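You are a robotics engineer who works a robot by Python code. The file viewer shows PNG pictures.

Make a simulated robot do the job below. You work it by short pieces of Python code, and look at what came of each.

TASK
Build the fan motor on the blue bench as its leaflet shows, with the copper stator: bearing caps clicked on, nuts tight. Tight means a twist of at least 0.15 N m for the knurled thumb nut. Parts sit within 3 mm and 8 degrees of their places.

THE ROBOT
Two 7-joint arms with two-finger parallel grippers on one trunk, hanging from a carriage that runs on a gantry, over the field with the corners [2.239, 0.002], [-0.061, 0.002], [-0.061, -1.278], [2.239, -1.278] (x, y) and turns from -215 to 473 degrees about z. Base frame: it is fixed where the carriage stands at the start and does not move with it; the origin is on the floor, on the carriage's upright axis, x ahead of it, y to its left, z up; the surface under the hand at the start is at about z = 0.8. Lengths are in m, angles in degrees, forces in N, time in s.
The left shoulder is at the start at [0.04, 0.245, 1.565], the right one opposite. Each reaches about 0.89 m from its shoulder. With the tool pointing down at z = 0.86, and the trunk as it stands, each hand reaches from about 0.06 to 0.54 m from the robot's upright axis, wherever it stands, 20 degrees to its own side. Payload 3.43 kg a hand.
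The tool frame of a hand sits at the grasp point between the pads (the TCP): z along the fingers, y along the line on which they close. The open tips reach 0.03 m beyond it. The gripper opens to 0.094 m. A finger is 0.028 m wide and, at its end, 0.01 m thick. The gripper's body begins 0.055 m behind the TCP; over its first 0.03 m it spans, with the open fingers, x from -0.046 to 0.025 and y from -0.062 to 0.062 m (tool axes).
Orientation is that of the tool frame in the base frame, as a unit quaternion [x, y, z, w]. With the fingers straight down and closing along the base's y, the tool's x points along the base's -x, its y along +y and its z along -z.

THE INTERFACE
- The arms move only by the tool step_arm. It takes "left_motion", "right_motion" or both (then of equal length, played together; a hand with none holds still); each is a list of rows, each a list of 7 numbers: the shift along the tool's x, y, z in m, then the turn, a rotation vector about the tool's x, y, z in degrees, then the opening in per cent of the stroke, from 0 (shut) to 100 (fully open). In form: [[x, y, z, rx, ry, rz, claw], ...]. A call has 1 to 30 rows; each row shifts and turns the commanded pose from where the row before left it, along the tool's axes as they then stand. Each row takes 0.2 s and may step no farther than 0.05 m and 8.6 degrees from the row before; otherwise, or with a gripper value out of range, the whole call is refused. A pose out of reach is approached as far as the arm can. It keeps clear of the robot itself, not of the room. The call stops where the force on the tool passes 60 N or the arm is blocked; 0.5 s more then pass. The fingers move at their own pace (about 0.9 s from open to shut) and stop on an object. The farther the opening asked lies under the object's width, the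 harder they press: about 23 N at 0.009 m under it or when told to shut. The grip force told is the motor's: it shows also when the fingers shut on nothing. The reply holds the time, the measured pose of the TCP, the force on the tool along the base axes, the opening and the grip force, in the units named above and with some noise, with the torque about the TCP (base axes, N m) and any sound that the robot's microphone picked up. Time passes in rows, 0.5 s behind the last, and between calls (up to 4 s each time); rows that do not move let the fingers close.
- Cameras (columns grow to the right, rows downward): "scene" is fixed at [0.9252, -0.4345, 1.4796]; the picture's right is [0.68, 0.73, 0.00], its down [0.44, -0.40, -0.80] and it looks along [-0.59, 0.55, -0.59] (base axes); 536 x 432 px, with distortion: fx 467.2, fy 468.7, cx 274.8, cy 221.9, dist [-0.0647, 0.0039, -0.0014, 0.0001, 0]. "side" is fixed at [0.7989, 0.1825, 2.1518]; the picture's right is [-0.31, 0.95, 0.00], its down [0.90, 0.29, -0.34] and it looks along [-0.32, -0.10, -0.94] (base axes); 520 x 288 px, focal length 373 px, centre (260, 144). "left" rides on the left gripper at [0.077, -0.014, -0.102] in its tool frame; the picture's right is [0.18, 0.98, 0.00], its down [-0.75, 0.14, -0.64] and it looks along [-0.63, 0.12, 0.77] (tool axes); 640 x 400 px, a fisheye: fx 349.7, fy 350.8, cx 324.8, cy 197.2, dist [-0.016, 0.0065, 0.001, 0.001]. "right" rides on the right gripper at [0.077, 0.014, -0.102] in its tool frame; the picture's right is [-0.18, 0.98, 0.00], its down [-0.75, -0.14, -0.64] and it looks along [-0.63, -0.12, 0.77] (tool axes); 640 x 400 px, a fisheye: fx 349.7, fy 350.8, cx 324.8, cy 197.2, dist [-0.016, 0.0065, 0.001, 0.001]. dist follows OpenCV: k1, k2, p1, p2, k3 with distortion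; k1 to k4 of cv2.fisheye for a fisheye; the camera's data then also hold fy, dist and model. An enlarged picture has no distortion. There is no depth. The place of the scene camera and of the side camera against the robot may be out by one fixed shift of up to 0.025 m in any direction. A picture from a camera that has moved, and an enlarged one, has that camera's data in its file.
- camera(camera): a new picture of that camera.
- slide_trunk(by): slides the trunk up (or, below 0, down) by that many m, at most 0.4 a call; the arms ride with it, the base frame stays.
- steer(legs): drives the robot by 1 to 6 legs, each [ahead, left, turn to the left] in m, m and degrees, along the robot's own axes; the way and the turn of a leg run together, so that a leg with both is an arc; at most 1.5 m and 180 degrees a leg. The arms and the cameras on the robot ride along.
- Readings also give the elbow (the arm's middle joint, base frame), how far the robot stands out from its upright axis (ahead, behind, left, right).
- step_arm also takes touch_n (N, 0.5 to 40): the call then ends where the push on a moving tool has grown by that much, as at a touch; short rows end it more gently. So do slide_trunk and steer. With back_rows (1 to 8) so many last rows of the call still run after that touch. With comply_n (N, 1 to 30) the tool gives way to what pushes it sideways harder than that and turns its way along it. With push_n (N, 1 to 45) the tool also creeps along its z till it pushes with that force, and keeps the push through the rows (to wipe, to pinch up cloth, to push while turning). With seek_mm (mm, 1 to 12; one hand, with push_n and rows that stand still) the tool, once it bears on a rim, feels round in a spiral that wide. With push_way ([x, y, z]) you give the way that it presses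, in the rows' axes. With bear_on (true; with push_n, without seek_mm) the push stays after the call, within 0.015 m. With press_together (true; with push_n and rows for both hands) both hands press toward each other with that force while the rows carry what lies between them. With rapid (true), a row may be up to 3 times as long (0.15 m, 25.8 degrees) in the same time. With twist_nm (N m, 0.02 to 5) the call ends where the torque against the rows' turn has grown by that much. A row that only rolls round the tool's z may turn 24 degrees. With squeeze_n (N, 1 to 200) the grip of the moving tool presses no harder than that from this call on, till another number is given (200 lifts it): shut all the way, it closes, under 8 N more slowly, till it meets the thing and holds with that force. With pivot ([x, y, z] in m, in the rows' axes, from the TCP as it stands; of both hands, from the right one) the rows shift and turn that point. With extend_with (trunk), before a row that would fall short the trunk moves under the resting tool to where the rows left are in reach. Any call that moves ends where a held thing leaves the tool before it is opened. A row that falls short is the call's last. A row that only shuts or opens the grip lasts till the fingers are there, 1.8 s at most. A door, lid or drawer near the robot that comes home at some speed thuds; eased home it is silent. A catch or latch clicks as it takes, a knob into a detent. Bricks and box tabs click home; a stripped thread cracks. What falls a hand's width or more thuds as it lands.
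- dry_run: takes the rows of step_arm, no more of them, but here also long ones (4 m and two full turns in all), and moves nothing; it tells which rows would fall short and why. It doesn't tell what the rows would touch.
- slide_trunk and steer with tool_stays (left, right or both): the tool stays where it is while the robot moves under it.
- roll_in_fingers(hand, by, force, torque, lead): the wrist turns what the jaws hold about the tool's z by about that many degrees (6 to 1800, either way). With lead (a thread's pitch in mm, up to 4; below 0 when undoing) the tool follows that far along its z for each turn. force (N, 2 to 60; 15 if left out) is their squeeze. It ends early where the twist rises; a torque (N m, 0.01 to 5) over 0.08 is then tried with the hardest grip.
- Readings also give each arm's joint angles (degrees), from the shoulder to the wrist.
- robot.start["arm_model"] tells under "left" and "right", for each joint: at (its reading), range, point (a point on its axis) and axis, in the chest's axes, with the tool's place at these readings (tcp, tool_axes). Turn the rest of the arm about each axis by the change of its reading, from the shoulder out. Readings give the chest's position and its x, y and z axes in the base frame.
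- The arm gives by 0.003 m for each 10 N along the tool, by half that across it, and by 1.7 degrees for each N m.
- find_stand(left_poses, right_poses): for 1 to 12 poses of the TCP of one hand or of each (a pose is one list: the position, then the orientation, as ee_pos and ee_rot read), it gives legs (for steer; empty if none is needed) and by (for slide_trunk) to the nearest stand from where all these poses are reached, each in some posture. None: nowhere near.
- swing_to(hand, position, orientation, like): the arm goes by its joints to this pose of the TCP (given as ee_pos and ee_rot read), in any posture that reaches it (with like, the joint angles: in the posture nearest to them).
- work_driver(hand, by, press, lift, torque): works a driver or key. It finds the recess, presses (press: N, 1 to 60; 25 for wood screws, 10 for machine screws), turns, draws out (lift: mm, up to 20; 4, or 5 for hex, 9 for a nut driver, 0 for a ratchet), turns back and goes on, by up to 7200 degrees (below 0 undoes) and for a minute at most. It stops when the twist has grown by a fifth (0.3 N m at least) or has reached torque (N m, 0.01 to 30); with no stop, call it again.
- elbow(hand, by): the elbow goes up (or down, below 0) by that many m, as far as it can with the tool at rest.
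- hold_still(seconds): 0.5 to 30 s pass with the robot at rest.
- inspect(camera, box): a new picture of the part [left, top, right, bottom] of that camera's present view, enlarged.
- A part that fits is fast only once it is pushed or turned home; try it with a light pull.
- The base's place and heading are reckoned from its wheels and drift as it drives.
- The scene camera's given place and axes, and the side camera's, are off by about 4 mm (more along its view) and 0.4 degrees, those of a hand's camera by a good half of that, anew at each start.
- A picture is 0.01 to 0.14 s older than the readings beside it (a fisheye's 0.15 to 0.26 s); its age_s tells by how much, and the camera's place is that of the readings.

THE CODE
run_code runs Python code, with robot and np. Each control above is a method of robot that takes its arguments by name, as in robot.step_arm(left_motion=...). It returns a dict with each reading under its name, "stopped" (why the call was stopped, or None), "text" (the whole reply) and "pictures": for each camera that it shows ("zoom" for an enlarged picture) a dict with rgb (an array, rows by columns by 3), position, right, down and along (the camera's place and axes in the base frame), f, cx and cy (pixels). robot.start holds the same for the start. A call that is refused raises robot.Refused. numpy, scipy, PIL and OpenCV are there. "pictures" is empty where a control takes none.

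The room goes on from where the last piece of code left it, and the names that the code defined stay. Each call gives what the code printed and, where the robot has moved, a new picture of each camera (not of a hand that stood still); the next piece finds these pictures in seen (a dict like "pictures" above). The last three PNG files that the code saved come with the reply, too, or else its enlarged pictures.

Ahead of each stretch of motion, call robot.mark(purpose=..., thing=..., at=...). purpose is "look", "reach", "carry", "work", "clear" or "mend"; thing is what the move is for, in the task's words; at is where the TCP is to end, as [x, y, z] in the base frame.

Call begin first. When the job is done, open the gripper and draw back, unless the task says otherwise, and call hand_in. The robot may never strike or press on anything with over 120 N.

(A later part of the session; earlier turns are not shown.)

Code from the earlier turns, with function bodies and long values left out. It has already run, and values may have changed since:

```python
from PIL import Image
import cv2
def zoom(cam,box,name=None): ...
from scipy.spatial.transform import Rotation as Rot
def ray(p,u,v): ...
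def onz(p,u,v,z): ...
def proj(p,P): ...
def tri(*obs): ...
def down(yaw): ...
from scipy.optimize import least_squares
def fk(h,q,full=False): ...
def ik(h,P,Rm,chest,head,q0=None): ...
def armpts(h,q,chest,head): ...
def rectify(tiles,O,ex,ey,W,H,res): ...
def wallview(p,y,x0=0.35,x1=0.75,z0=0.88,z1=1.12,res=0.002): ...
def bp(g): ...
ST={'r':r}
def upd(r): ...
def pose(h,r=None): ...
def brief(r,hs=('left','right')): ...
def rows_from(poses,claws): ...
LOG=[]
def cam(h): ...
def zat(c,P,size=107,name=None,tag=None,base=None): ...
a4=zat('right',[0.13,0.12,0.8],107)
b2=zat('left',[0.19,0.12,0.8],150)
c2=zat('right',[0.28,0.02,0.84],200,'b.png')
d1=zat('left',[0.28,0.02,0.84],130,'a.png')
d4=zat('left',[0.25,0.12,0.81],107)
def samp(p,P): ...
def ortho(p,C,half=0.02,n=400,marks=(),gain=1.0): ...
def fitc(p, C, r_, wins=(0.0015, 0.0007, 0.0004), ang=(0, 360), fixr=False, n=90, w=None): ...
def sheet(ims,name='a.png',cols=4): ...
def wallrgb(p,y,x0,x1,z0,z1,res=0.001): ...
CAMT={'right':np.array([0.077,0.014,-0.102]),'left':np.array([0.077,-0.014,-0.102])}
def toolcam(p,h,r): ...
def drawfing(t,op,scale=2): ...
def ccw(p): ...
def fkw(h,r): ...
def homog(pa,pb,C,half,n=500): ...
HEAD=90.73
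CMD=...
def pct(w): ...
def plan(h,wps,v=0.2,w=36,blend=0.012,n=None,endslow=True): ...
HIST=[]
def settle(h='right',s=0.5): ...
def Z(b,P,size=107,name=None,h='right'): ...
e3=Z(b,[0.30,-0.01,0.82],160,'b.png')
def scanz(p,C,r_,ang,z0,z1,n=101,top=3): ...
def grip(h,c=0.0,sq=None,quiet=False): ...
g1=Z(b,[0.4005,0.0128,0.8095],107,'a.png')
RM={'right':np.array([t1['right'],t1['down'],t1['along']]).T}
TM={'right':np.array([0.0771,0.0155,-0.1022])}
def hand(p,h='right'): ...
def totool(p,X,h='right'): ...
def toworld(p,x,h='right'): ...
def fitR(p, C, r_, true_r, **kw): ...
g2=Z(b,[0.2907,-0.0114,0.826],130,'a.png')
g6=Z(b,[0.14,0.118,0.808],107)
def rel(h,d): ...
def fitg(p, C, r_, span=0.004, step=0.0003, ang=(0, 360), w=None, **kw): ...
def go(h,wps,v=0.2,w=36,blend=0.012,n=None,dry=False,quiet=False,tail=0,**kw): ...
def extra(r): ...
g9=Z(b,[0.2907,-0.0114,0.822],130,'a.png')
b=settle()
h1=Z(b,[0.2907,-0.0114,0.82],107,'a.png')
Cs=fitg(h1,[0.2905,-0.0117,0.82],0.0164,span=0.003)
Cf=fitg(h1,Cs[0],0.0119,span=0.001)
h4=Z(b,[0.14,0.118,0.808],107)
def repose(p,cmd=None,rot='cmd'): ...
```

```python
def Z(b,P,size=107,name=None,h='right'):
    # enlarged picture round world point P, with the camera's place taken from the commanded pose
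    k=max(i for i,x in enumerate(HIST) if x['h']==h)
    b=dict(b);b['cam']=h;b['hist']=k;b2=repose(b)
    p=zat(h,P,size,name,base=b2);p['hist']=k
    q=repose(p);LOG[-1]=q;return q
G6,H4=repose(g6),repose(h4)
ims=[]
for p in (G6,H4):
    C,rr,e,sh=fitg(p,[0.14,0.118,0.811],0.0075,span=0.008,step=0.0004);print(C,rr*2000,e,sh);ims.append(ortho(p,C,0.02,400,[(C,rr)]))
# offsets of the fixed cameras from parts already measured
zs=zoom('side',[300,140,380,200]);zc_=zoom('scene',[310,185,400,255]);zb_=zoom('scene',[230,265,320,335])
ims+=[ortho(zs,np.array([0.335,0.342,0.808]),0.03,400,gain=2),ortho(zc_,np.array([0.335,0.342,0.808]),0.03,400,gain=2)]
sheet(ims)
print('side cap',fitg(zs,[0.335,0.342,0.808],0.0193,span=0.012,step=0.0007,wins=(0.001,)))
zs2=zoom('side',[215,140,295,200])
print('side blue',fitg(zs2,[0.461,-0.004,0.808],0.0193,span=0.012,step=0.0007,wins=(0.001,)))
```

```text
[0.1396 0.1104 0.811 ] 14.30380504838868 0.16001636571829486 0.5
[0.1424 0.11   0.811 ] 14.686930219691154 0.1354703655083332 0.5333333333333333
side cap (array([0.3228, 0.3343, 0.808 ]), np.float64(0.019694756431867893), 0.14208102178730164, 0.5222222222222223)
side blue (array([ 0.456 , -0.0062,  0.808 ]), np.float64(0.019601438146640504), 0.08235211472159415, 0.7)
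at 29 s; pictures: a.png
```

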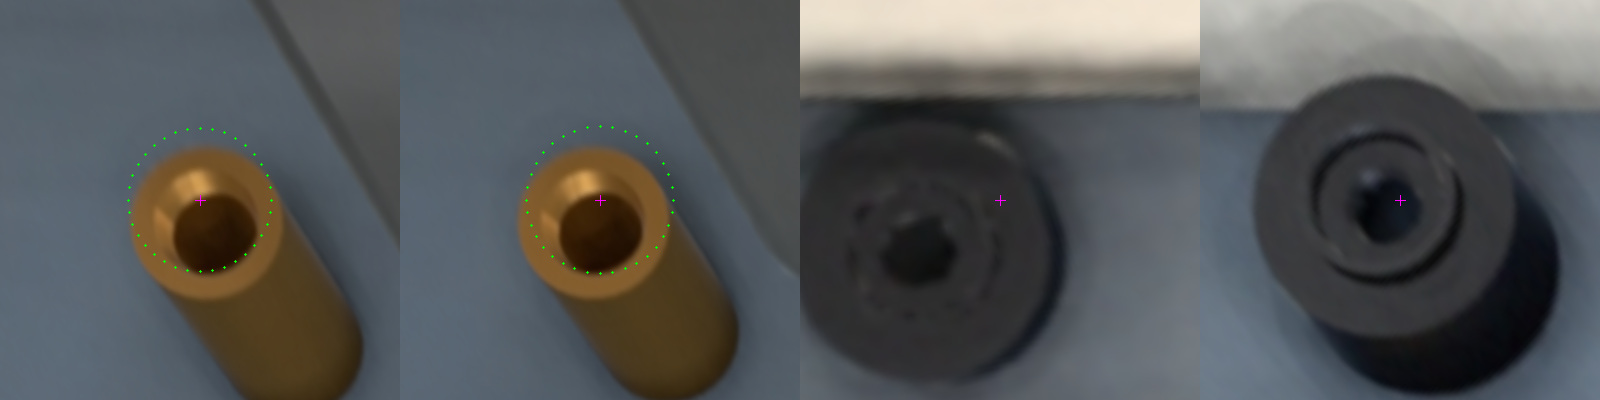

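```python
def go2(wl,wr,vl=0.2,vr=0.2,w=36,blend=0.012,dry=False,**kw):
    n=max(len(plan('left',wl,vl,w,blend)[0]),len(plan('right',wr,vr,w,blend)[0]))
    rl,el,_=plan('left',wl,vl,w,blend,n);rr_,er,_=plan('right',wr,vr,w,blend,n)
    if dry: print(n,robot.dry_run(left_motion=rl[:30],right_motion=rr_[:30])['text']);return
    for i in range(0,n,30):
        r=upd(robot.step_arm(left_motion=rl[i:i+30],right_motion=rr_[i:i+30],**kw))
        if r['stopped']: break
    if r['stopped']:
        print('STOP',r['stopped'])
        for h in('left','right'): CMD[h][0],CMD[h][1]=pose(h)
    else: CMD['left'],CMD['right']=el,er
    for h in('left','right'): print('t=%.1f'%r['time'],h,'cmd',CMD[h][0],'read-cmd',((np.array(r[h+'_ee_pos'])-CMD[h][0])*1000).round(1),'rot',np.degrees((pose(h)[1]*CMD[h][1].inv()).as_rotvec()).round(1),'F',r[h+'_wrist_force'],'open',r[h+'_opening'],'q',r[h+'_joint angles'])
    extra(r);return r
def tilt(th,yaw=HEAD): return Rot.from_euler('z',yaw-90,degrees=True)*Rot.from_euler('x',th,degrees=True)*down(90)
wl=[([0.12,0.095,0.93],None,pct(0.04)),([0.141,0.109,0.875],None,pct(0.032))]
wr=[([0.293,-0.011,0.935],),([0.33,0.06,0.945],tilt(4)),([0.365,0.21,0.93],tilt(12),pct(0.056))]
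go2(wl,wr,dry=True)
robot.mark(purpose='reach',thing='first bronze bush (left hand); black bearing cap (right hand)',at=[0.141,0.109,0.875])
go2(wl,wr)
Lm=robot.camera(camera='left')['pictures']['left']
RM['left']=CMD['left'][1].inv()*Rot.from_matrix(ccw(Lm));TM['left']=CAMT['left'].copy()
bl=settle('left');b=settle('right')
i1=Z(bl,[0.141,0.108,0.82],200,'a.png','left')
i2=Z(b,[0.335,0.35,0.81],150,'b.png');i3=Z(b,[0.48,0.34,0.81],200)
```

```text
10 every row is in reach
t=31.5 left cmd [0.141 0.109 0.875] read-cmd [ 2.   3.1 -0.9] rot [-0.1  0.1  0.1] F [-0.2, 0.0, -0.4] open 0.0317 q [-11.0, 2.8, -13.4, 101.1, 3.6, -89.9, 10.1]
t=31.5 right cmd [0.365 0.21  0.93 ] read-cmd [-0.2  1.4  1.4] rot [ 0.3 -0.1  0.1] F [-0.4, -0.5, -0.1] open 0.0559 q [7.5, 3.0, -34.4, 92.8, 5.5, -87.1, 28.9]
 settle#6 tcp [0.1429 0.1121 0.8741] F [0.17, -0.02, 0.02] cam in tool(read) [ 76.342  -13.5814 -99.8123] (cmd) [ 73.1069 -15.7699 -99.    ]
 settle#7 tcp [0.3648 0.2112 0.9313] F [-0.37, 0.11, 0.01] cam in tool(read) [  77.6787   14.1495 -102.5923] (cmd) [  76.862    14.3322 -103.1342]
at 33 s; pictures: scene, right, left, side, a.png, b.png
```

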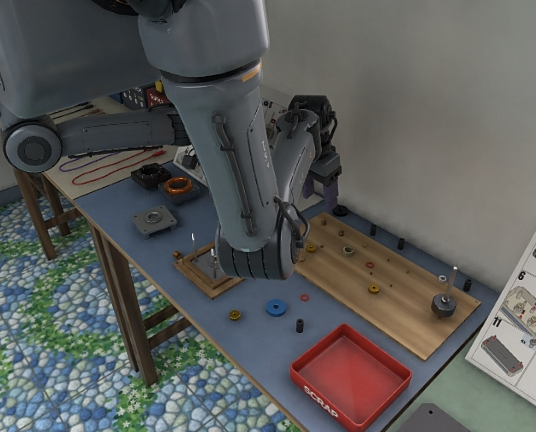

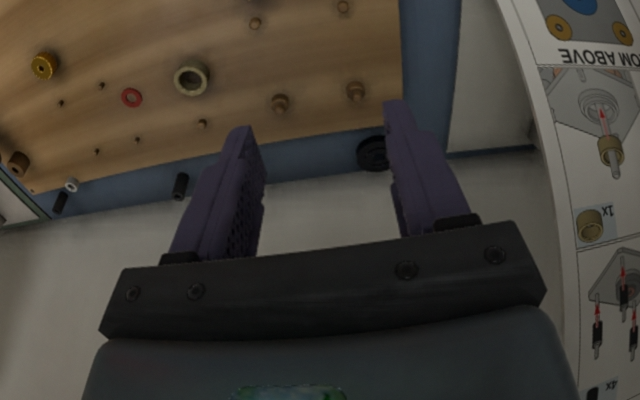

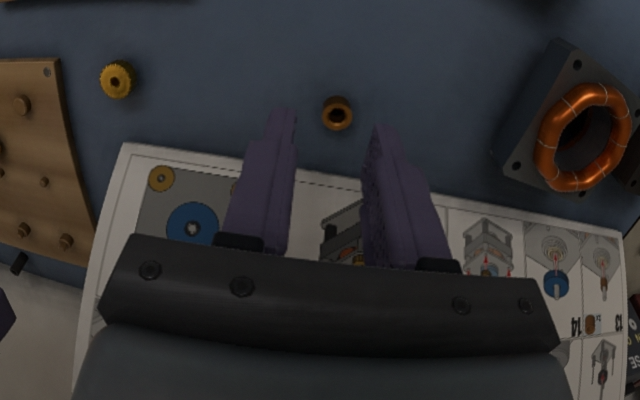

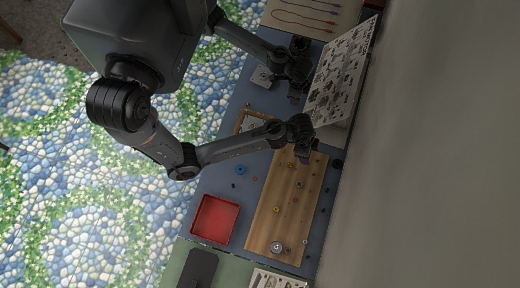

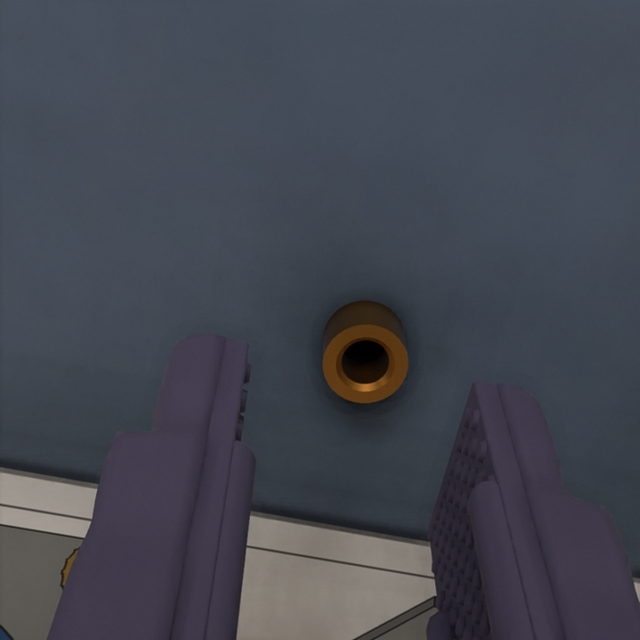

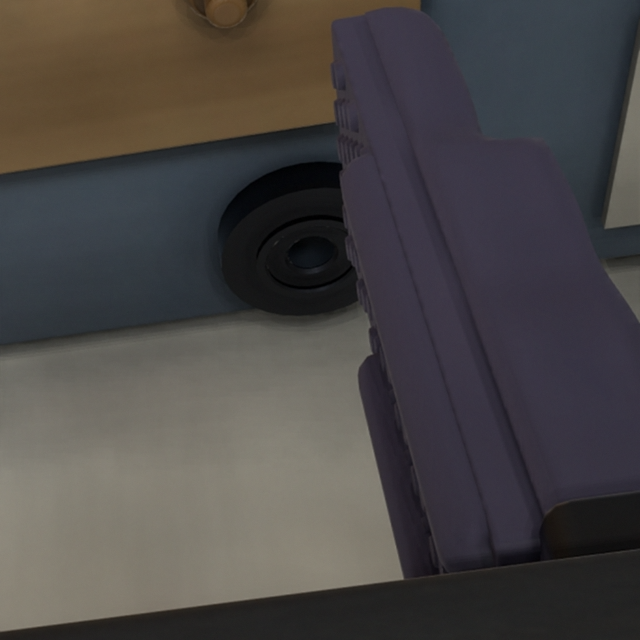

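```python
def tw(h,x): return CMD[h][0]+CMD[h][1].apply(x)
def tipz(b,h,op):
    return [Z(b,tw(h,[0.012,s*op/2,0.03]),64,None,h) for s in(-1,1)]
tl=tipz(bl,'left',0.0317);tr=tipz(b,'right',0.0559)
ims=[]
for h,ps,op in(('left',tl,0.0317),('right',tr,0.0559)):
    for s,p in zip((-1,1),ps):
        im=np.clip(p['rgb']*2.2,0,255).astype(np.uint8)
        uv=proj(p,tw(h,[0.014,s*op/2,0.03]))[0];print(h,s,uv,p['f'])
        cv2.drawMarker(im,tuple(int(round(x)) for x in uv),(0,255,0),cv2.MARKER_CROSS,14)
        ims.append(im)
sheet(ims,cols=2)
```

```text
left -1 [337.8079 299.9646] 2387.5
left 1 [328.1895 303.1414] 2387.5
right -1 [325.4422 306.161 ] 2387.5
right 1 [312.6271 305.852 ] 2387.5
at 33 s; pictures: a.png
```

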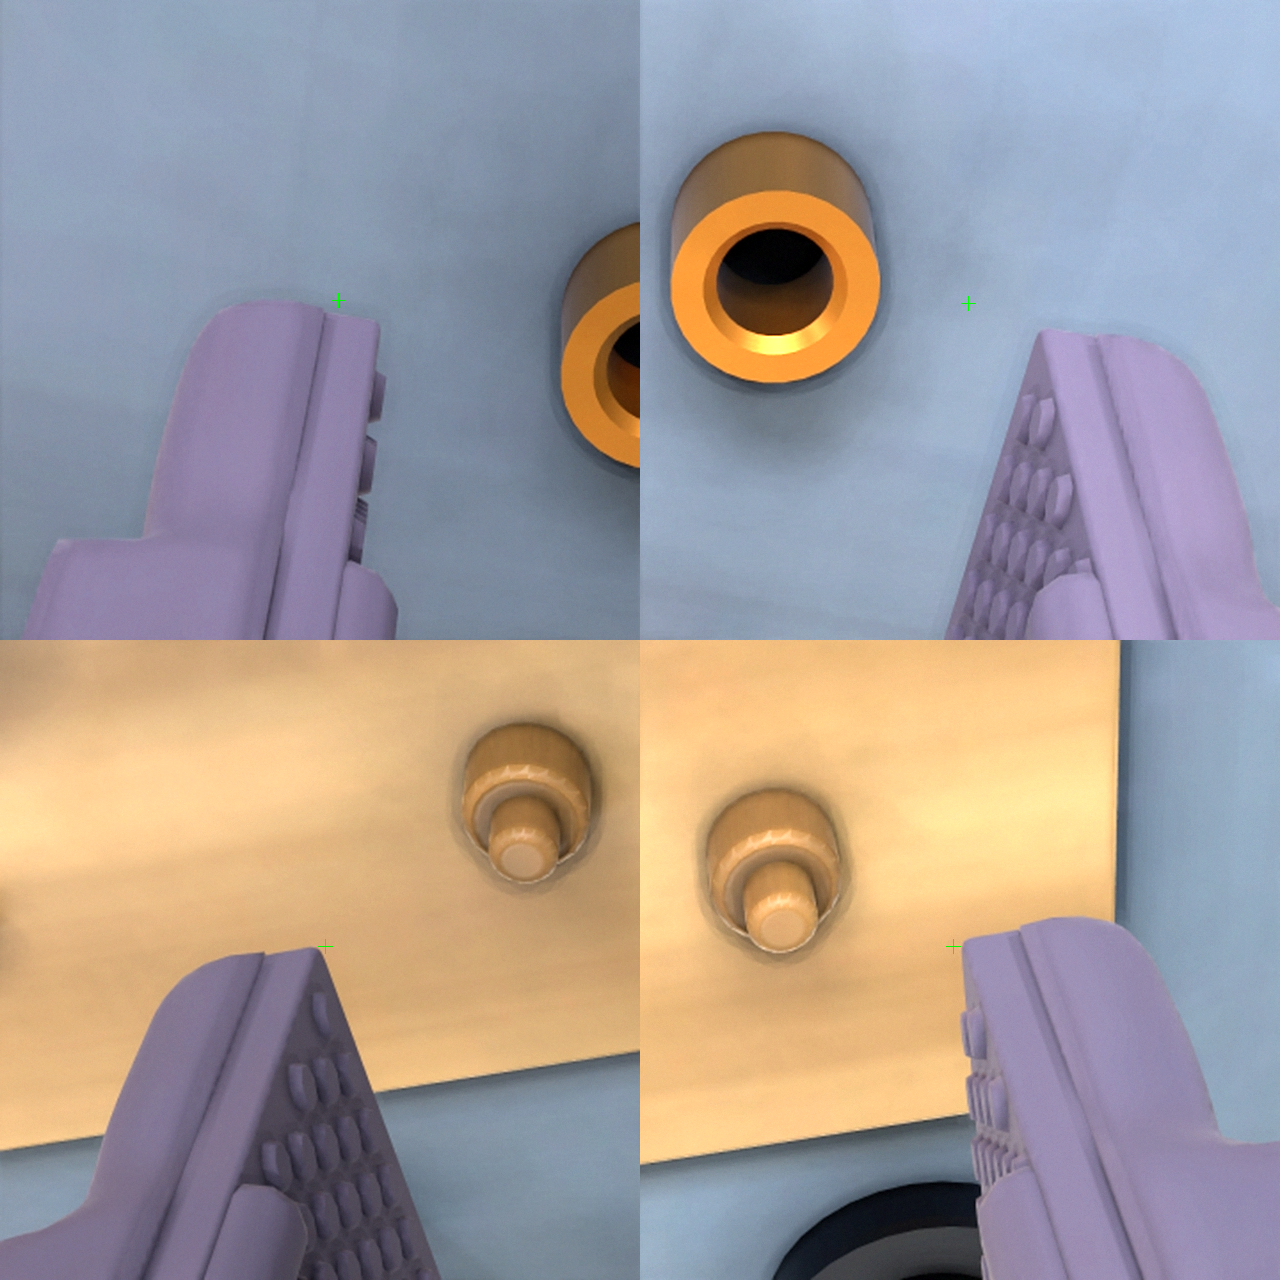

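```python
def tdir(p,u,v):
    d=ray(p,u,v)[1];return (Rot.from_matrix(ccw(p))*RM[p['cam']].inv()).inv().apply(d)
def solvecam(obs,delta=None,xf=0.014):
    def f(x):
        dl=x[3] if delta is None else delta;o=[]
        for p,u,v,s,op in obs:
            d=tdir(p,u,v);w_=np.array([xf,s*(op/2+dl),0.03])-x[:3];o+=list((w_-d*(w_@d))*1000)
        return o
    s=least_squares(f,[0.077,0,-0.102,0.0005],x_scale=0.001);return s.x*1000,np.abs(s.fun).max()
oR=[(tr[0],320,307,-1,0.0559),(tr[1],322,301,1,0.0559),(g1,134,183,-1,0.0232),(g1,471,123,1,0.0232)]
xR,e=solvecam(oR);print(xR,e)
oL=[(tl[0],380,321,-1,0.0317),(tl[1],399,330,1,0.0317)]
print(solvecam(oL,xR[3]/1000))
print(ST['r']['left_opening'],ST['r']['right_opening'],HIST[1]['r']['right_opening'])
```

```text
[  77.8967   16.2858 -104.1172    0.862 ] 0.09334943647835992
(array([  77.2017,  -17.4765, -100.5542,    0.5   ]), np.float64(0.03210735255734787))
0.0317 0.0559 0.023
at 33 s; pictures: none, as the robot has not moved
```

```python
TM['left']=np.array([0.0772,-0.0175,-0.10055])
i4=Z(bl,[0.141,0.108,0.808],70,None,'left')
for z in (0.8095,0.811):
    C,rr,e,sh=fitg(i4,[0.141,0.108,z],0.0075,span=0.005,w=(-1,0,0));print(C,rr*2000,e,sh,scanz(i4,C,rr,(215,305),0.79,0.807))
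    print('  chamfer',fitg(i4,C,0.0052,span=0.001),'bore',fitg(i4,C-[0,0,0.001],0.0042,span=0.001))
sheet([ortho(i4,C,0.015,500,[(C,rr)],gain=1.5)],cols=1)
```

```text
[0.1356 0.1126 0.8095] 15.861327108528043 0.012663505442447008 1.0 [(np.float64(0.7988), 8.3), (np.float64(0.7997), 2.5), (np.float64(0.797), 1.1)]
  chamfer (array([0.1356, 0.1129, 0.8095]), np.float64(0.005229644562203564), 0.09772688608301622, 0.6111111111111112) bore (array([0.1356, 0.1125, 0.8085]), np.float64(0.004455004078810242), 0.009121246216428278, 1.0)
[0.1358 0.1118 0.811 ] 15.717618706448532 0.013049090354471521 1.0 [(np.float64(0.8004), 8.4), (np.float64(0.8012), 2.5), (np.float64(0.7987), 1.1)]
  chamfer (array([0.1357, 0.1121, 0.811 ]), np.float64(0.005172329553282719), 0.10004781009711984, 0.5666666666666667) bore (array([0.1358, 0.1118, 0.81  ]), np.float64(0.004413409340550585), 0.008258200731027857, 1.0)
at 33 s; pictures: a.png
```

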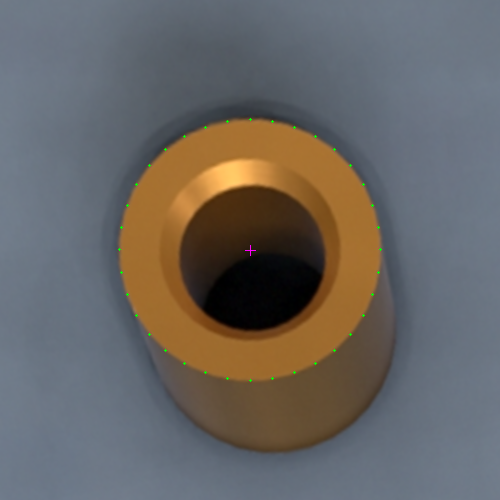

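```python
cmdL0=(np.array([0.0373,0.0265,0.9655]),down(HEAD));cmdR0=(np.array([0.4008,0.0236,0.9755]),down(HEAD))
D4=repose(d4,cmdL0);C2=repose(c2,cmdR0);D1=repose(d1,cmdL0)
i5=Z(bl,[0.26,0.11,0.808],90,None,'left')
ims=[]
for nm,p,c0 in(('L now',i5,[0.257,0.112,0.81]),('L before',D4,[0.26,0.113,0.81]),('R',C2,[0.262,0.108,0.81])):
    C,rr,e,sh=fitg(p,c0,0.0105,span=0.008,step=0.0004,w=(-1,-1,1));print('nut',nm,C,rr*2000,e,sh);ims.append(ortho(p,C,0.02,400,[(C,rr)]))
for nm,p,c0 in(('R g6',G6,[0.1403,0.1082,0.811]),('R h4',H4,[0.1418,0.1077,0.811]),('R c2',C2,[0.14,0.109,0.811]),('R a4',a4,[0.138,0.109,0.811]),('L b2',b2,[0.136,0.112,0.811])):
    C,rr,e,sh=fitg(p,c0,0.0076,span=0.004,w=(-1,0,0));print('bush',nm,C,rr*2000,e,sh);ims.append(ortho(p,C,0.02,400,[(C,rr)]))
sheet(ims)
```

```text
nut L now [0.2623 0.1086 0.81  ] 21.407823775945722 0.052970980824833085 0.7555555555555555
nut L before [0.2611 0.1092 0.81  ] 20.537599184987315 0.1280170912013861 0.5555555555555556
nut R [0.263  0.1066 0.81  ] 21.198463402260874 0.12315935644473426 0.5777777777777777
bush R g6 [0.1403 0.1082 0.811 ] 15.2699257074857 0.048655693337344444 0.8333333333333334
bush R h4 [0.1418 0.1077 0.811 ] 15.160875692250132 0.04593877706336215 0.9222222222222223
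bush R c2 [0.142  0.1096 0.811 ] 15.365919647023928 0.12910584129502758 0.5777777777777777
bush R a4 [0.1378 0.1092 0.811 ] 15.48908625813924 0.0667579238703901 0.7888888888888889
bush L b2 [0.132  0.1125 0.811 ] 13.520554806286256 0.013569665728659433 0.6555555555555556
at 33 s; pictures: a.png
```

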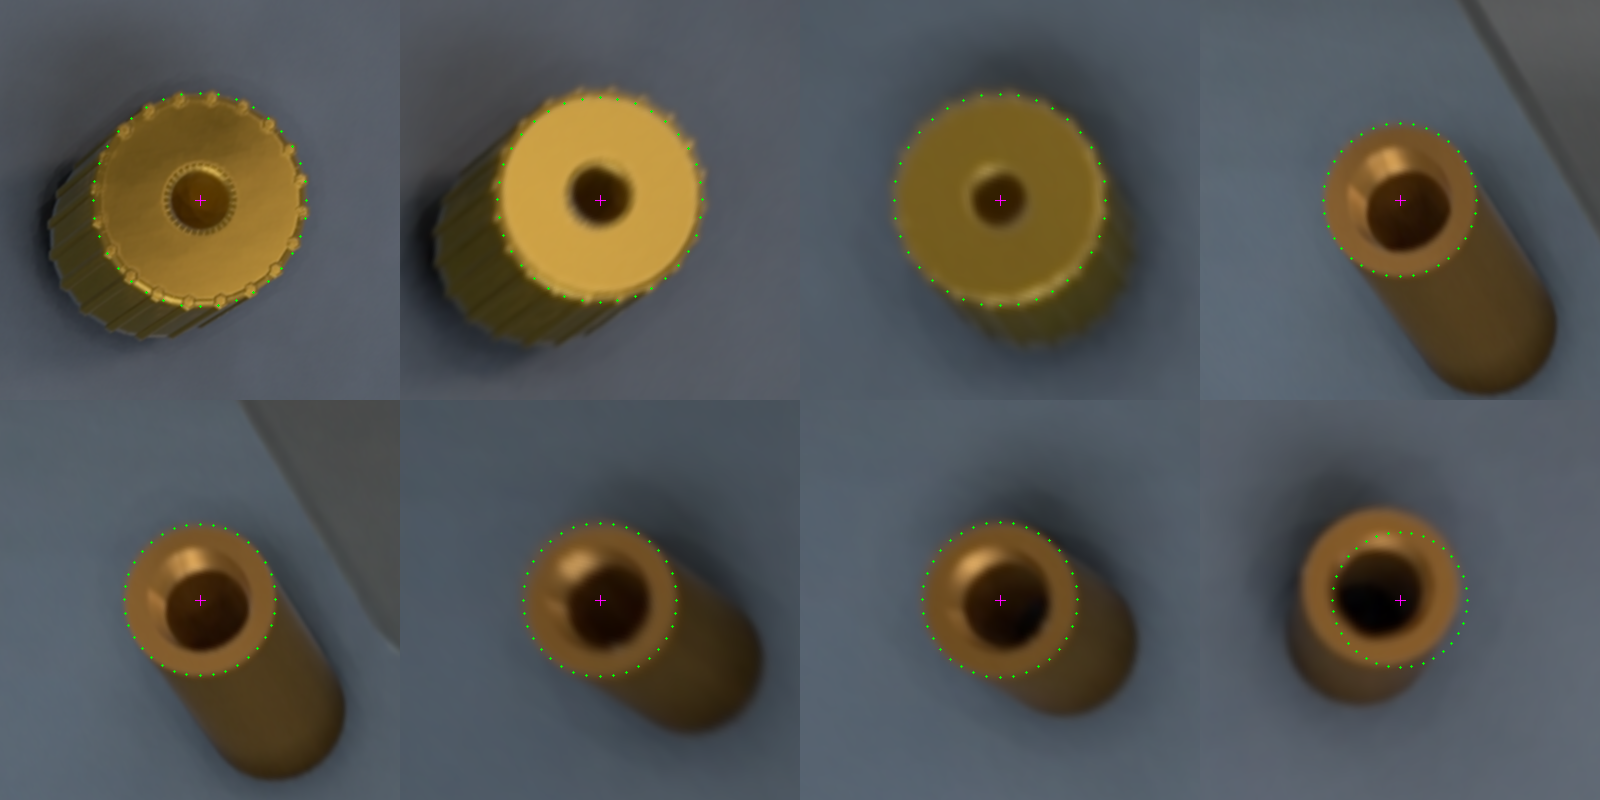

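```python
robot.mark(purpose='reach',thing='first bronze bush',at=[0.1361,0.1103,0.839])
go('left',[([0.1361,0.1103,0.839],None,pct(0.026))],v=0.1)
bl=settle('left')
i6=Z(bl,[0.136,0.110,0.81],80,None,'left')
C,rr,e,sh=fitg(i6,[0.1361,0.1103,0.8138],0.0077,span=0.003,w=(-1,0,0));print(C,rr*2000,e,sh,totool(i6,C,'left')*1000)
print(scanz(i6,C,rr,(215,305),0.795,0.81))
Image.fromarray(np.clip(i6['rgb']*1.8,0,255).astype(np.uint8)).save('a.png')
```

```text
t=33.6 left   cmd [0.1361 0.1103 0.839 ] read-cmd [ 1.5  2.  -1.2] rot [-0.2  0.2  0.1] F [0.5, -0.7, -0.5] open 0.0263 0.0
 settle#8 tcp [0.1378 0.1121 0.838 ] F [0.02, 0.17, -0.01] cam in tool(read) [  75.7163  -15.2416 -102.8316] (cmd) [  73.6272  -17.3634 -102.    ]
[0.1362 0.1098 0.8138] 15.275512886142563 0.014347673211058572 1.0 [ 0.5289 -0.0898 25.2   ]
[(np.float64(0.8036), 10.7), (np.float64(0.8042), 3.5), (np.float64(0.8018), 1.2)]
at 34 s; pictures: scene, left, side, a.png
```

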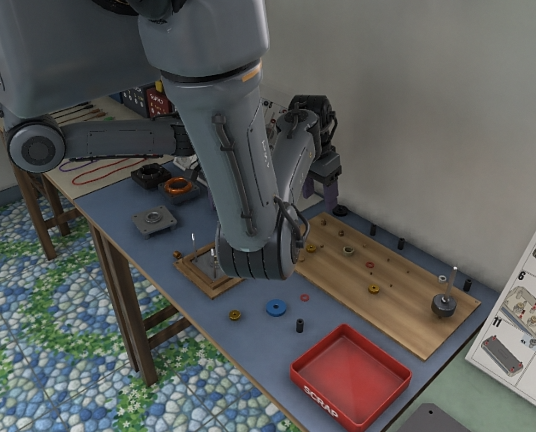

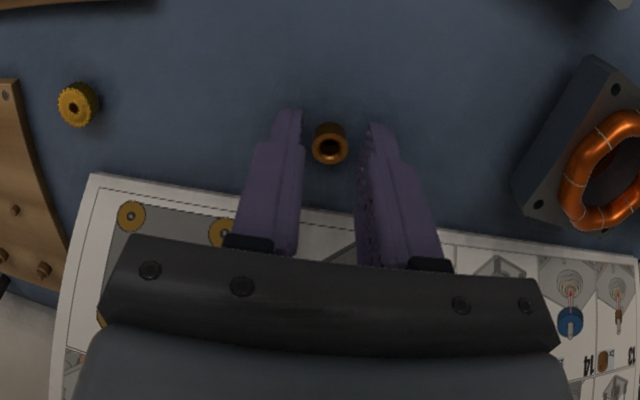

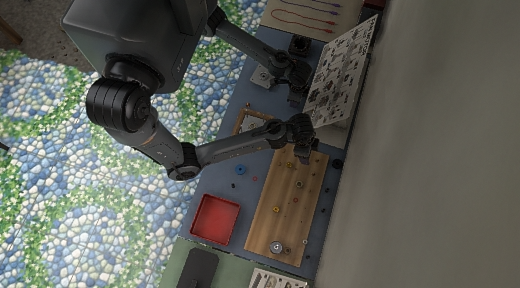

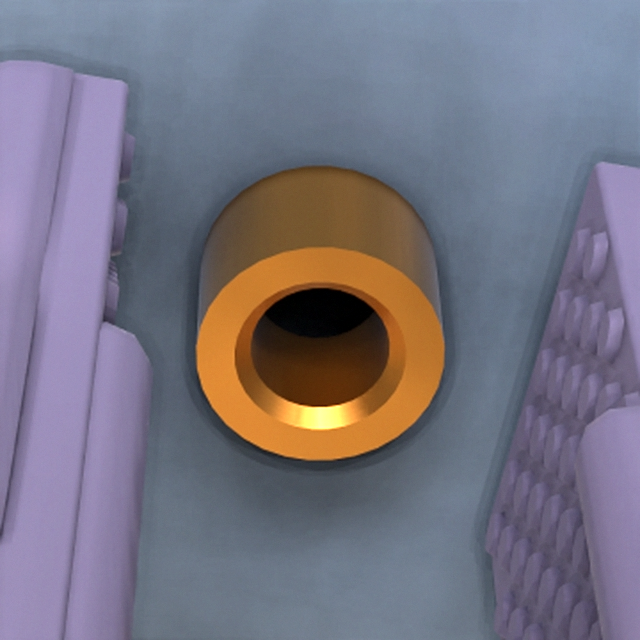

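```python
go('left',[([0.1362,0.1098,0.8375],None,pct(0.024))],v=0.05,n=1)
grip('left',0,12,quiet=True)
bl=settle('left');print(ST['r']['left_opening'],ST['r']['left_grasp_force'])
i7=Z(bl,[0.136,0.110,0.81],80,None,'left')
C,rr,e,sh=fitg(i7,[0.1361,0.1098,0.8138],0.0077,span=0.002,w=(-1,0,0),ang=[(30,150),(210,330)]);print(C,rr*2000,e,sh,totool(i7,C,'left')*1000)
Image.fromarray(np.clip(i7['rgb']*1.8,0,255).astype(np.uint8)).save('a.png')
H1=repose(h1)
print(fitg(H1,[0.2904,-0.0124,0.8105],0.0078,span=0.001,ang=(30,150)),fitg(H1,[0.2904,-0.0124,0.820],0.0078,span=0.001,ang=(200,340)))
```

```text
t=35.0 left   cmd [0.1362 0.1098 0.8375] read-cmd [ 1.   0.8 -0.7] rot [-0.2  0.2  0.1] F [-0.2, -0.4, -0.6] open 0.0237 0.1
 settle#9 tcp [0.1372 0.1106 0.8368] F [0.12, 0.53, 0.05] cam in tool(read) [  74.9144  -15.052  -103.1333] (cmd) [  73.8157  -16.4609 -102.6   ]
0.0149 10.2
[0.1366 0.1105 0.8138] 15.265154837498999 0.021276048073933917 0.8 [-0.6565 -0.4023 23.7   ]
(array([ 0.2903, -0.0136,  0.8105]), np.float64(0.008232777732534544), 0.061789960745347455, 0.7666666666666667) (array([ 0.2905, -0.012 ,  0.82  ]), np.float64(0.009192381468513028), 0.014001252065453176, 1.0)
at 37 s; pictures: scene, left, side, a.png
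```

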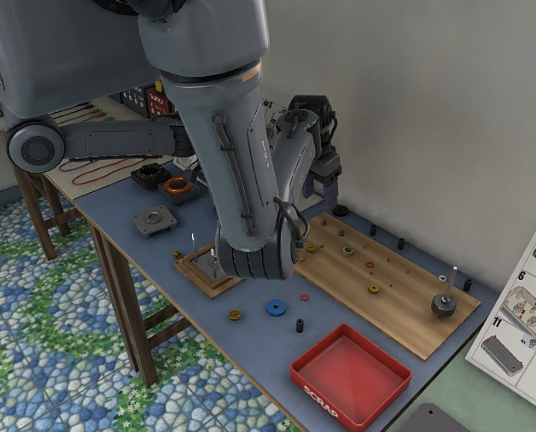

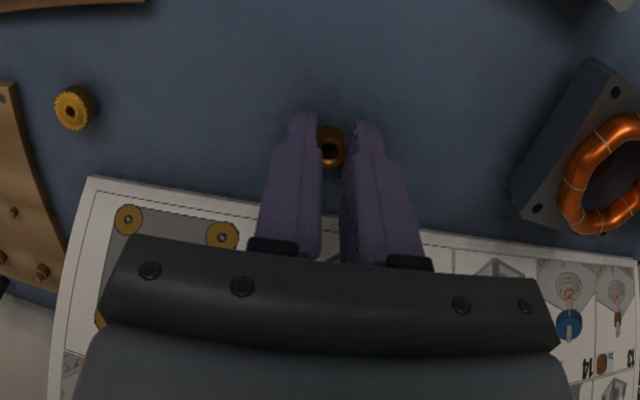

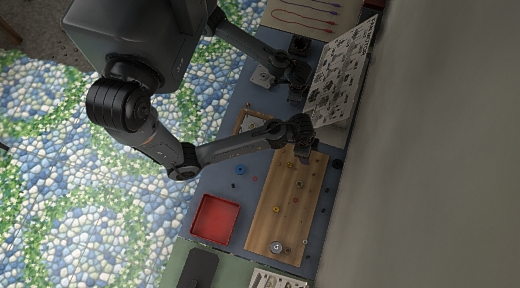

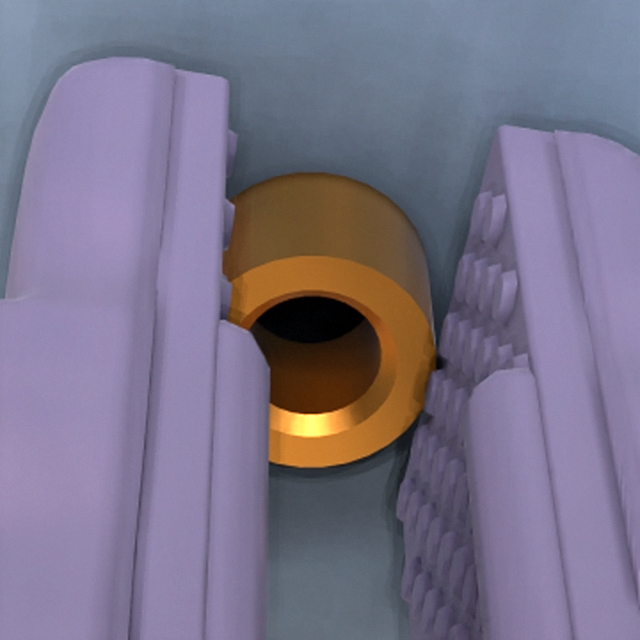

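```python
Cb=i7['position']+(C-i7['position'])*15.86/(rr*2000);print(Cb)
robot.mark(purpose='mend',thing='first bronze bush: grip it deeper',at=[Cb[0],Cb[1],0.834])
grip('left',pct(0.022),quiet=True)
go('left',[([Cb[0],Cb[1],0.834],)],v=0.03,n=2)
grip('left',0,12,quiet=True)
bl=settle('left');print(ST['r']['left_opening'],ST['r']['left_grasp_force'])
i7=Z(bl,[0.136,0.112,0.808],80,None,'left')
C,rr,e,sh=fitg(i7,Cb,0.0079,span=0.002,w=(-1,0,0),ang=[(30,150),(210,330)]);print(C,rr*2000,e,sh,totool(i7,C,'left')*1000)
Cb=i7['position']+(C-i7['position'])*15.86/(rr*2000);bush_t=totool(i7,Cb,'left');print(Cb,bush_t*1000,scanz(i7,Cb,0.00793,(215,305),0.79,0.805))
Image.fromarray(np.clip(i7['rgb']*1.8,0,255).astype(np.uint8)).save('a.png')
```

```text
[0.1359 0.1135 0.809 ]
t=38.4 left   cmd [0.1359 0.1135 0.834 ] read-cmd [ 1.1  0.9 -0.3] rot [-0.2  0.2  0.1] F [-1.3, -0.6, 0.1] open 0.022 0.0
 settle#10 tcp [0.1371 0.1145 0.8337] F [0.03, -0.23, -0.07] cam in tool(read) [  75.9434  -13.4842 -101.8128] (cmd) [  74.7834  -14.9594 -101.6   ]
0.0148 11.3
[0.1357 0.1133 0.809 ] 15.861897359586125 0.02200838991070833 0.875 [ 0.2007  0.2376 25.0417]
[0.1357 0.1133 0.809 ] [ 0.21    0.2355 25.0267] [(np.float64(0.7982), 9.4), (np.float64(0.7989), 3.3), (np.float64(0.7964), 0.9)]
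at 40 s; pictures: scene, left, side, a.png
```

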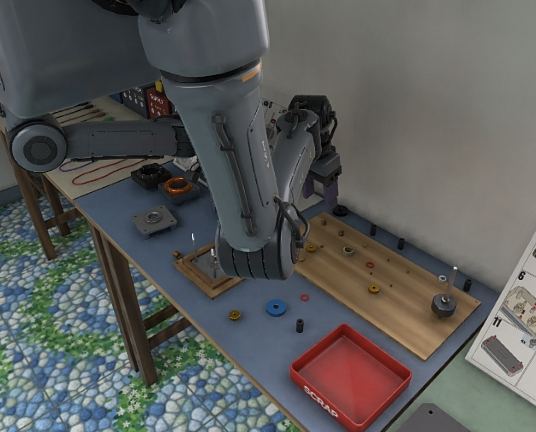

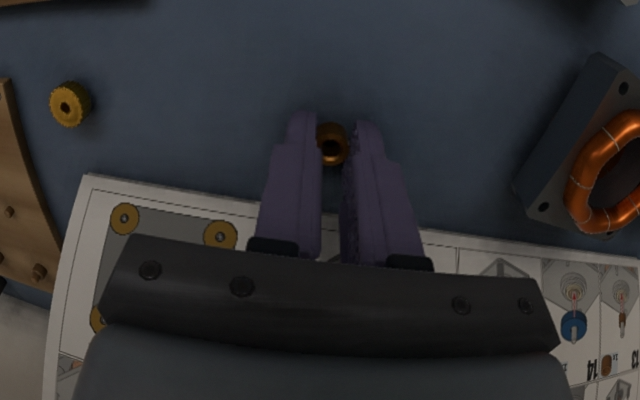

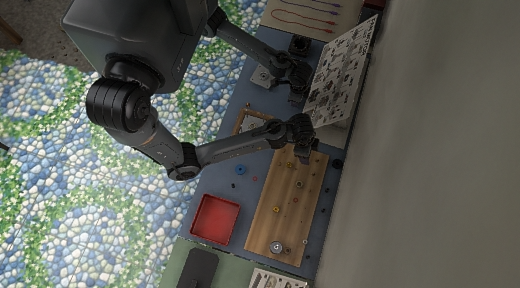

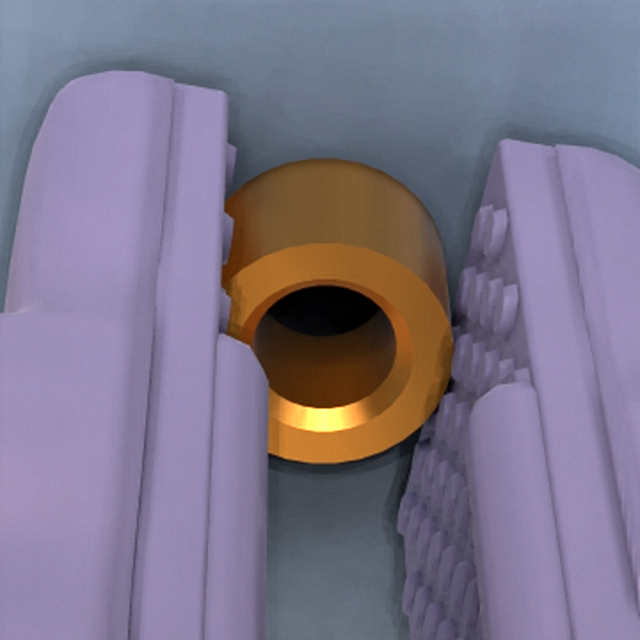

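```python
robot.mark(purpose='carry',thing='first bronze bush into the felt ring',at=[0.287,-0.008,0.863])
wl=[([0.138,0.108,0.858],),([0.185,0.005,0.872],),([0.21,-0.008,0.872],),([0.28,-0.008,0.868],),([0.287,-0.008,0.863],)]
go('left',wl,v=0.17,blend=0.007)
bl=settle('left')
j1=Z(bl,[0.287,-0.008,0.826],110,None,'left')
Image.fromarray(np.clip(j1['rgb']*1.5,0,255).astype(np.uint8)).save('a.png')
def slide(p,C,rr,D): return p['position']+(C-p['position'])*D/(2000*rr)
Cs,rr,e,sh=fitg(j1,[0.287,-0.008,0.82],0.0164,span=0.005,ang=(200,340),w=(-1,-1,-1));print('seat',Cs,rr*2000,e,sh,slide(j1,Cs,rr,32.75))
Cf,rr,e,sh=fitg(j1,Cs,0.012,span=0.001,ang=(200,340));print('felt out',Cf,rr*2000,e,sh)
Cf,rr,e,sh=fitg(j1,Cs,0.0092,span=0.001,ang=(200,340));print('felt in',Cf,rr*2000,e,sh)
C,rr,e,sh=fitg(j1,toworld(j1,bush_t,'left'),0.0079,span=0.001,w=(-1,0,0),ang=[(30,150),(210,330)]);print('bush',C,rr*2000,e,sh,totool(j1,C,'left')*1000)
```

```text
t=42.5 left   cmd [ 0.287 -0.008  0.863] read-cmd [ 0.3 -0.3 -0.7] rot [-0.1  0.1  0.1] F [-1.3, -0.5, -0.3] open 0.0148 11.2
 settle#11 tcp [ 0.2869 -0.0081  0.8624] F [0.14, -0.1, -0.23] cam in tool(read) [  75.0597  -14.5961 -102.3156] (cmd) [  74.994   -14.7457 -101.8   ]
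seat [ 0.2903 -0.0131  0.82  ] 32.65806595791278 0.017449877102670985 0.9888888888888889 [ 0.2903 -0.0129  0.8196]
felt out [ 0.29   -0.0121  0.82  ] 24.594907390643012 0.026278079160830907 0.7555555555555555
felt in [ 0.2913 -0.0111  0.82  ] 20.006590692981536 0.14291220800696433 0.5222222222222223
bush [ 0.2868 -0.0085  0.838 ] 15.955196794398653 0.09126416060645584 0.6125 [ 0.4695  0.2347 25.0267]
at 43 s; pictures: scene, left, side, a.png
```

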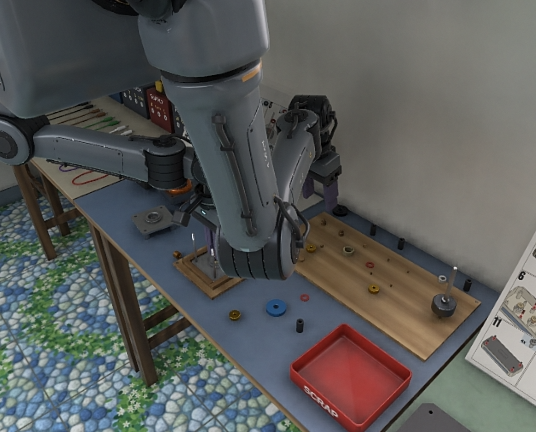

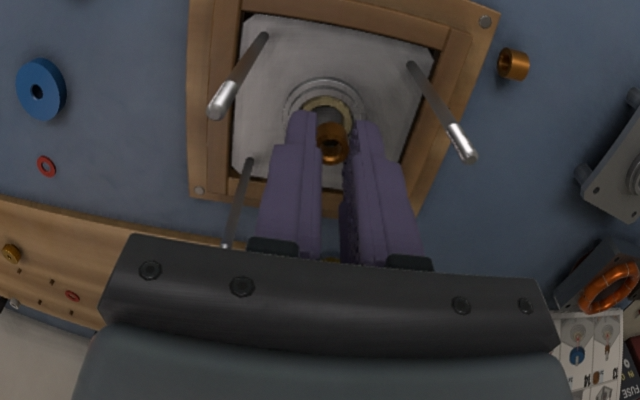

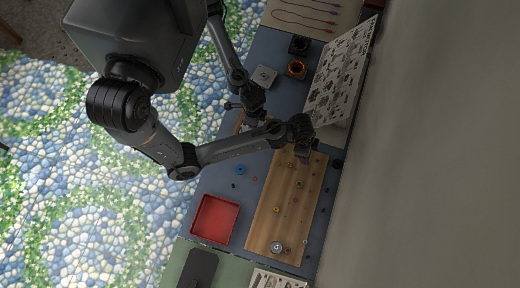

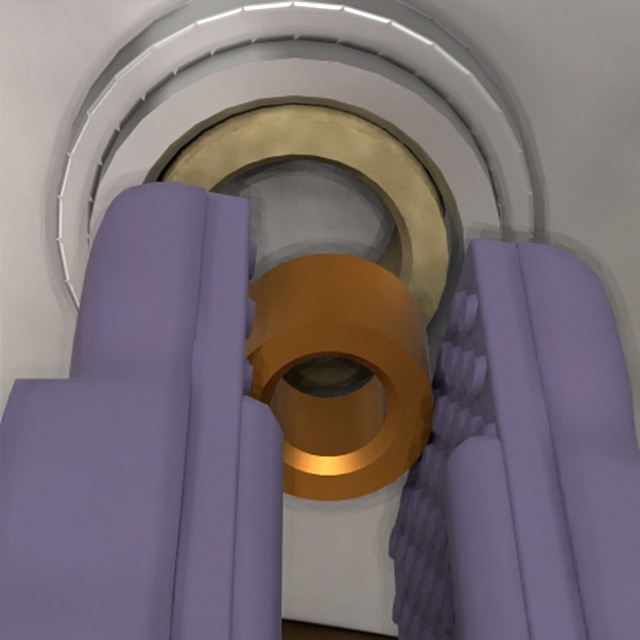

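```python
robot.mark(purpose='carry',thing='first bronze bush into the felt ring',at=[0.2906,-0.0125,0.8512])
go('left',[([0.2906,-0.0125,0.8578],)],v=0.02,n=3)
bl=settle('left')
j2=Z(bl,[0.29,-0.0125,0.824],110,None,'left')
Image.fromarray(np.clip(j2['rgb']*1.5,0,255).astype(np.uint8)).save('a.png')
Cs,rr,e,sh=fitg(j2,[0.2903,-0.0129,0.82],0.0164,span=0.002,ang=(205,335),w=(-1,-1,-1));print('seat',Cs,rr*2000,e,sh,slide(j2,Cs,rr,32.75))
print('bush',toworld(j2,bush_t,'left'))
```

```text
t=44.0 left   cmd [ 0.2906 -0.0125  0.8578] read-cmd [ 0.1 -0.5 -2.1] rot [-0.2  0.2  0.1] F [-0.2, 0.2, -0.3] open 0.0148 11.6
 settle#12 tcp [ 0.2906 -0.0131  0.8556] F [0.22, 0.24, 0.17] cam in tool(read) [  74.1687  -14.6051 -103.5264] (cmd) [  74.8952  -14.847  -101.2   ]
seat [ 0.2896 -0.0128  0.82  ] 32.75635765706153 0.021944873721806146 0.8777777777777778 [ 0.2896 -0.0128  0.82  ]
bush [ 0.2904 -0.0127  0.8328]
at 45 s; pictures: scene, left, side, a.png
```

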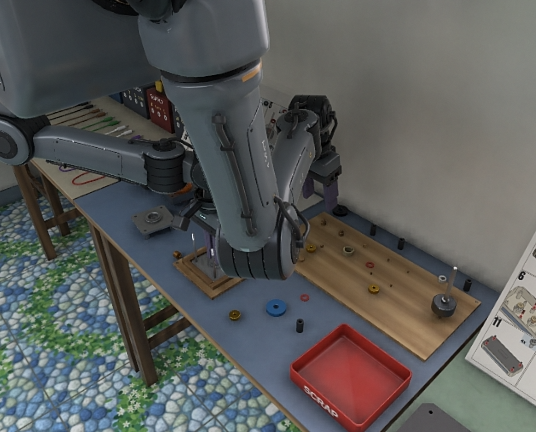

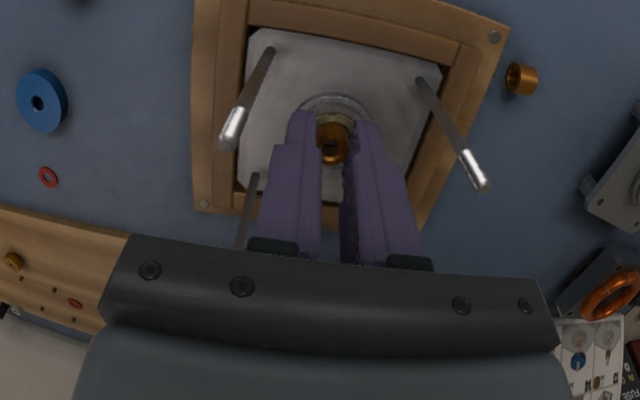

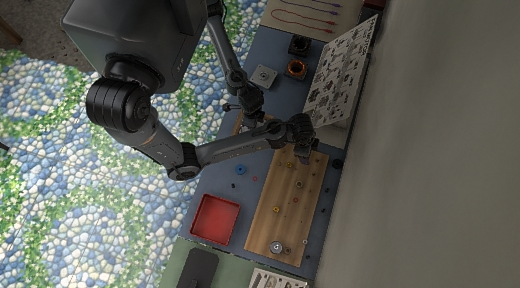

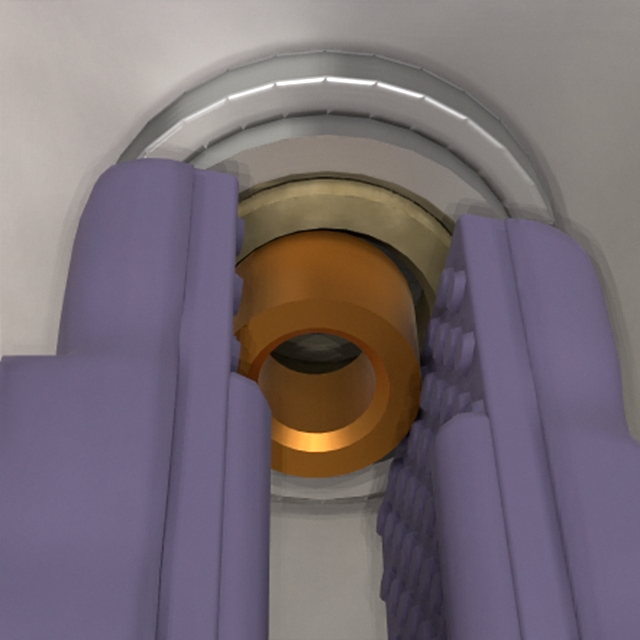

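```python
go('left',[([0.2901,-0.0125,0.8565],),([0.2901,-0.0125,0.8514],)],v=0.012,blend=0,touch_n=8)
bl=settle('left')
j3=Z(bl,[0.29,-0.0125,0.822],110,None,'left')
Image.fromarray(np.clip(j3['rgb']*1.5,0,255).astype(np.uint8)).save('a.png')
Cs,rr,e,sh=fitg(j3,[0.2899,-0.0129,0.82],0.0164,span=0.002,ang=(215,325),w=(-1,-1,-1));print('seat',Cs,rr*2000,e,sh,slide(j3,Cs,rr,32.75))
```

```text
t=46.1 left STOP: stopped in row 5 (left hand): the force on the tool changed by as much as was asked; the commanded pose now lies on the row's line, as far along as the tool got cmd [ 0.2901 -0.0125  0.8535] read-cmd [0.4 2.4 0. ] rot [0.1 0.1 0.1] F [-0.7, 0.3, 1.2] open 0.0148 11.3
 settle#13 tcp [ 0.2905 -0.0101  0.8535] F [0.09, 0.25, 0.59] cam in tool(read) [  76.9722  -14.7664 -102.8306] (cmd) [  74.7029  -15.4495 -102.704 ]
seat [ 0.2892 -0.0138  0.82  ] 32.288338447598036 0.017818619252523565 0.8888888888888888 [ 0.289  -0.0128  0.8181]
at 47 s; pictures: scene, side, a.png
```

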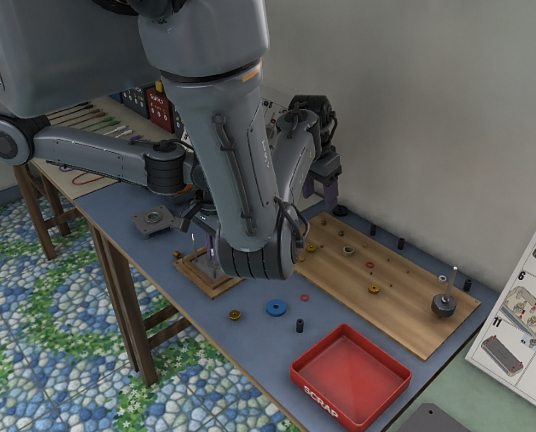

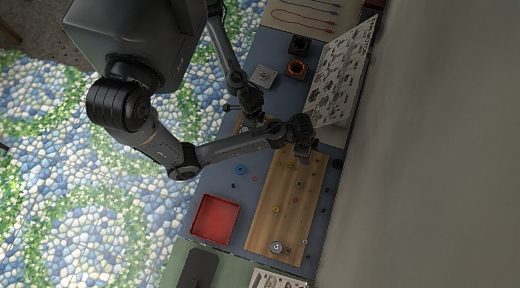

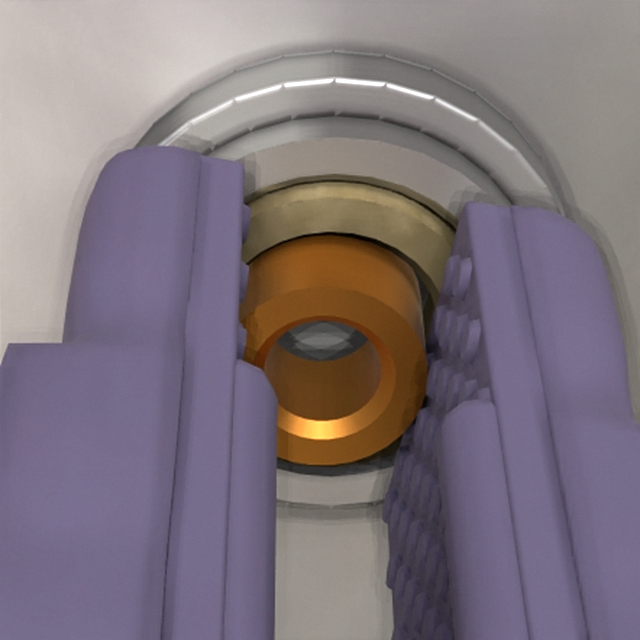

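```python
CMD['left'][0][2]=0.8552
go('left',[(rel('left',[-0.0009,0,0]),),(rel('left',[-0.0009,0,-0.0038]),)],v=0.008,blend=0,touch_n=8)
bl=settle('left')
j3=Z(bl,[0.29,-0.0125,0.822],110,None,'left')
Image.fromarray(np.clip(j3['rgb']*1.5,0,255).astype(np.uint8)).save('a.png')
Cs,rr,e,sh=fitg(j3,[0.2895,-0.0129,0.82],0.0164,span=0.002,ang=(220,320),w=(-1,-1,-1));print('seat',Cs,rr*2000,e,sh,slide(j3,Cs,rr,32.75))
```

```text
t=48.1 left STOP: stopped in row 5 (left hand): the force on the tool changed by as much as was asked; the commanded pose now lies on the row's line, as far along as the tool got cmd [ 0.2892 -0.0125  0.853 ] read-cmd [-0.2  0.5 -0. ] rot [0.1 0.1 0.1] F [0.1, -0.9, 0.1] open 0.0148 11.1
 settle#14 tcp [ 0.289 -0.012  0.853] F [0.02, -0.45, 0.21] cam in tool(read) [  75.3929  -16.2882 -103.3305] (cmd) [  75.0143  -16.3456 -103.1955]
seat [ 0.2894 -0.0139  0.82  ] 32.30156268652835 0.020334608273015614 0.9222222222222223 [ 0.2891 -0.0129  0.8181]
at 49 s; pictures: scene, side, a.png
```

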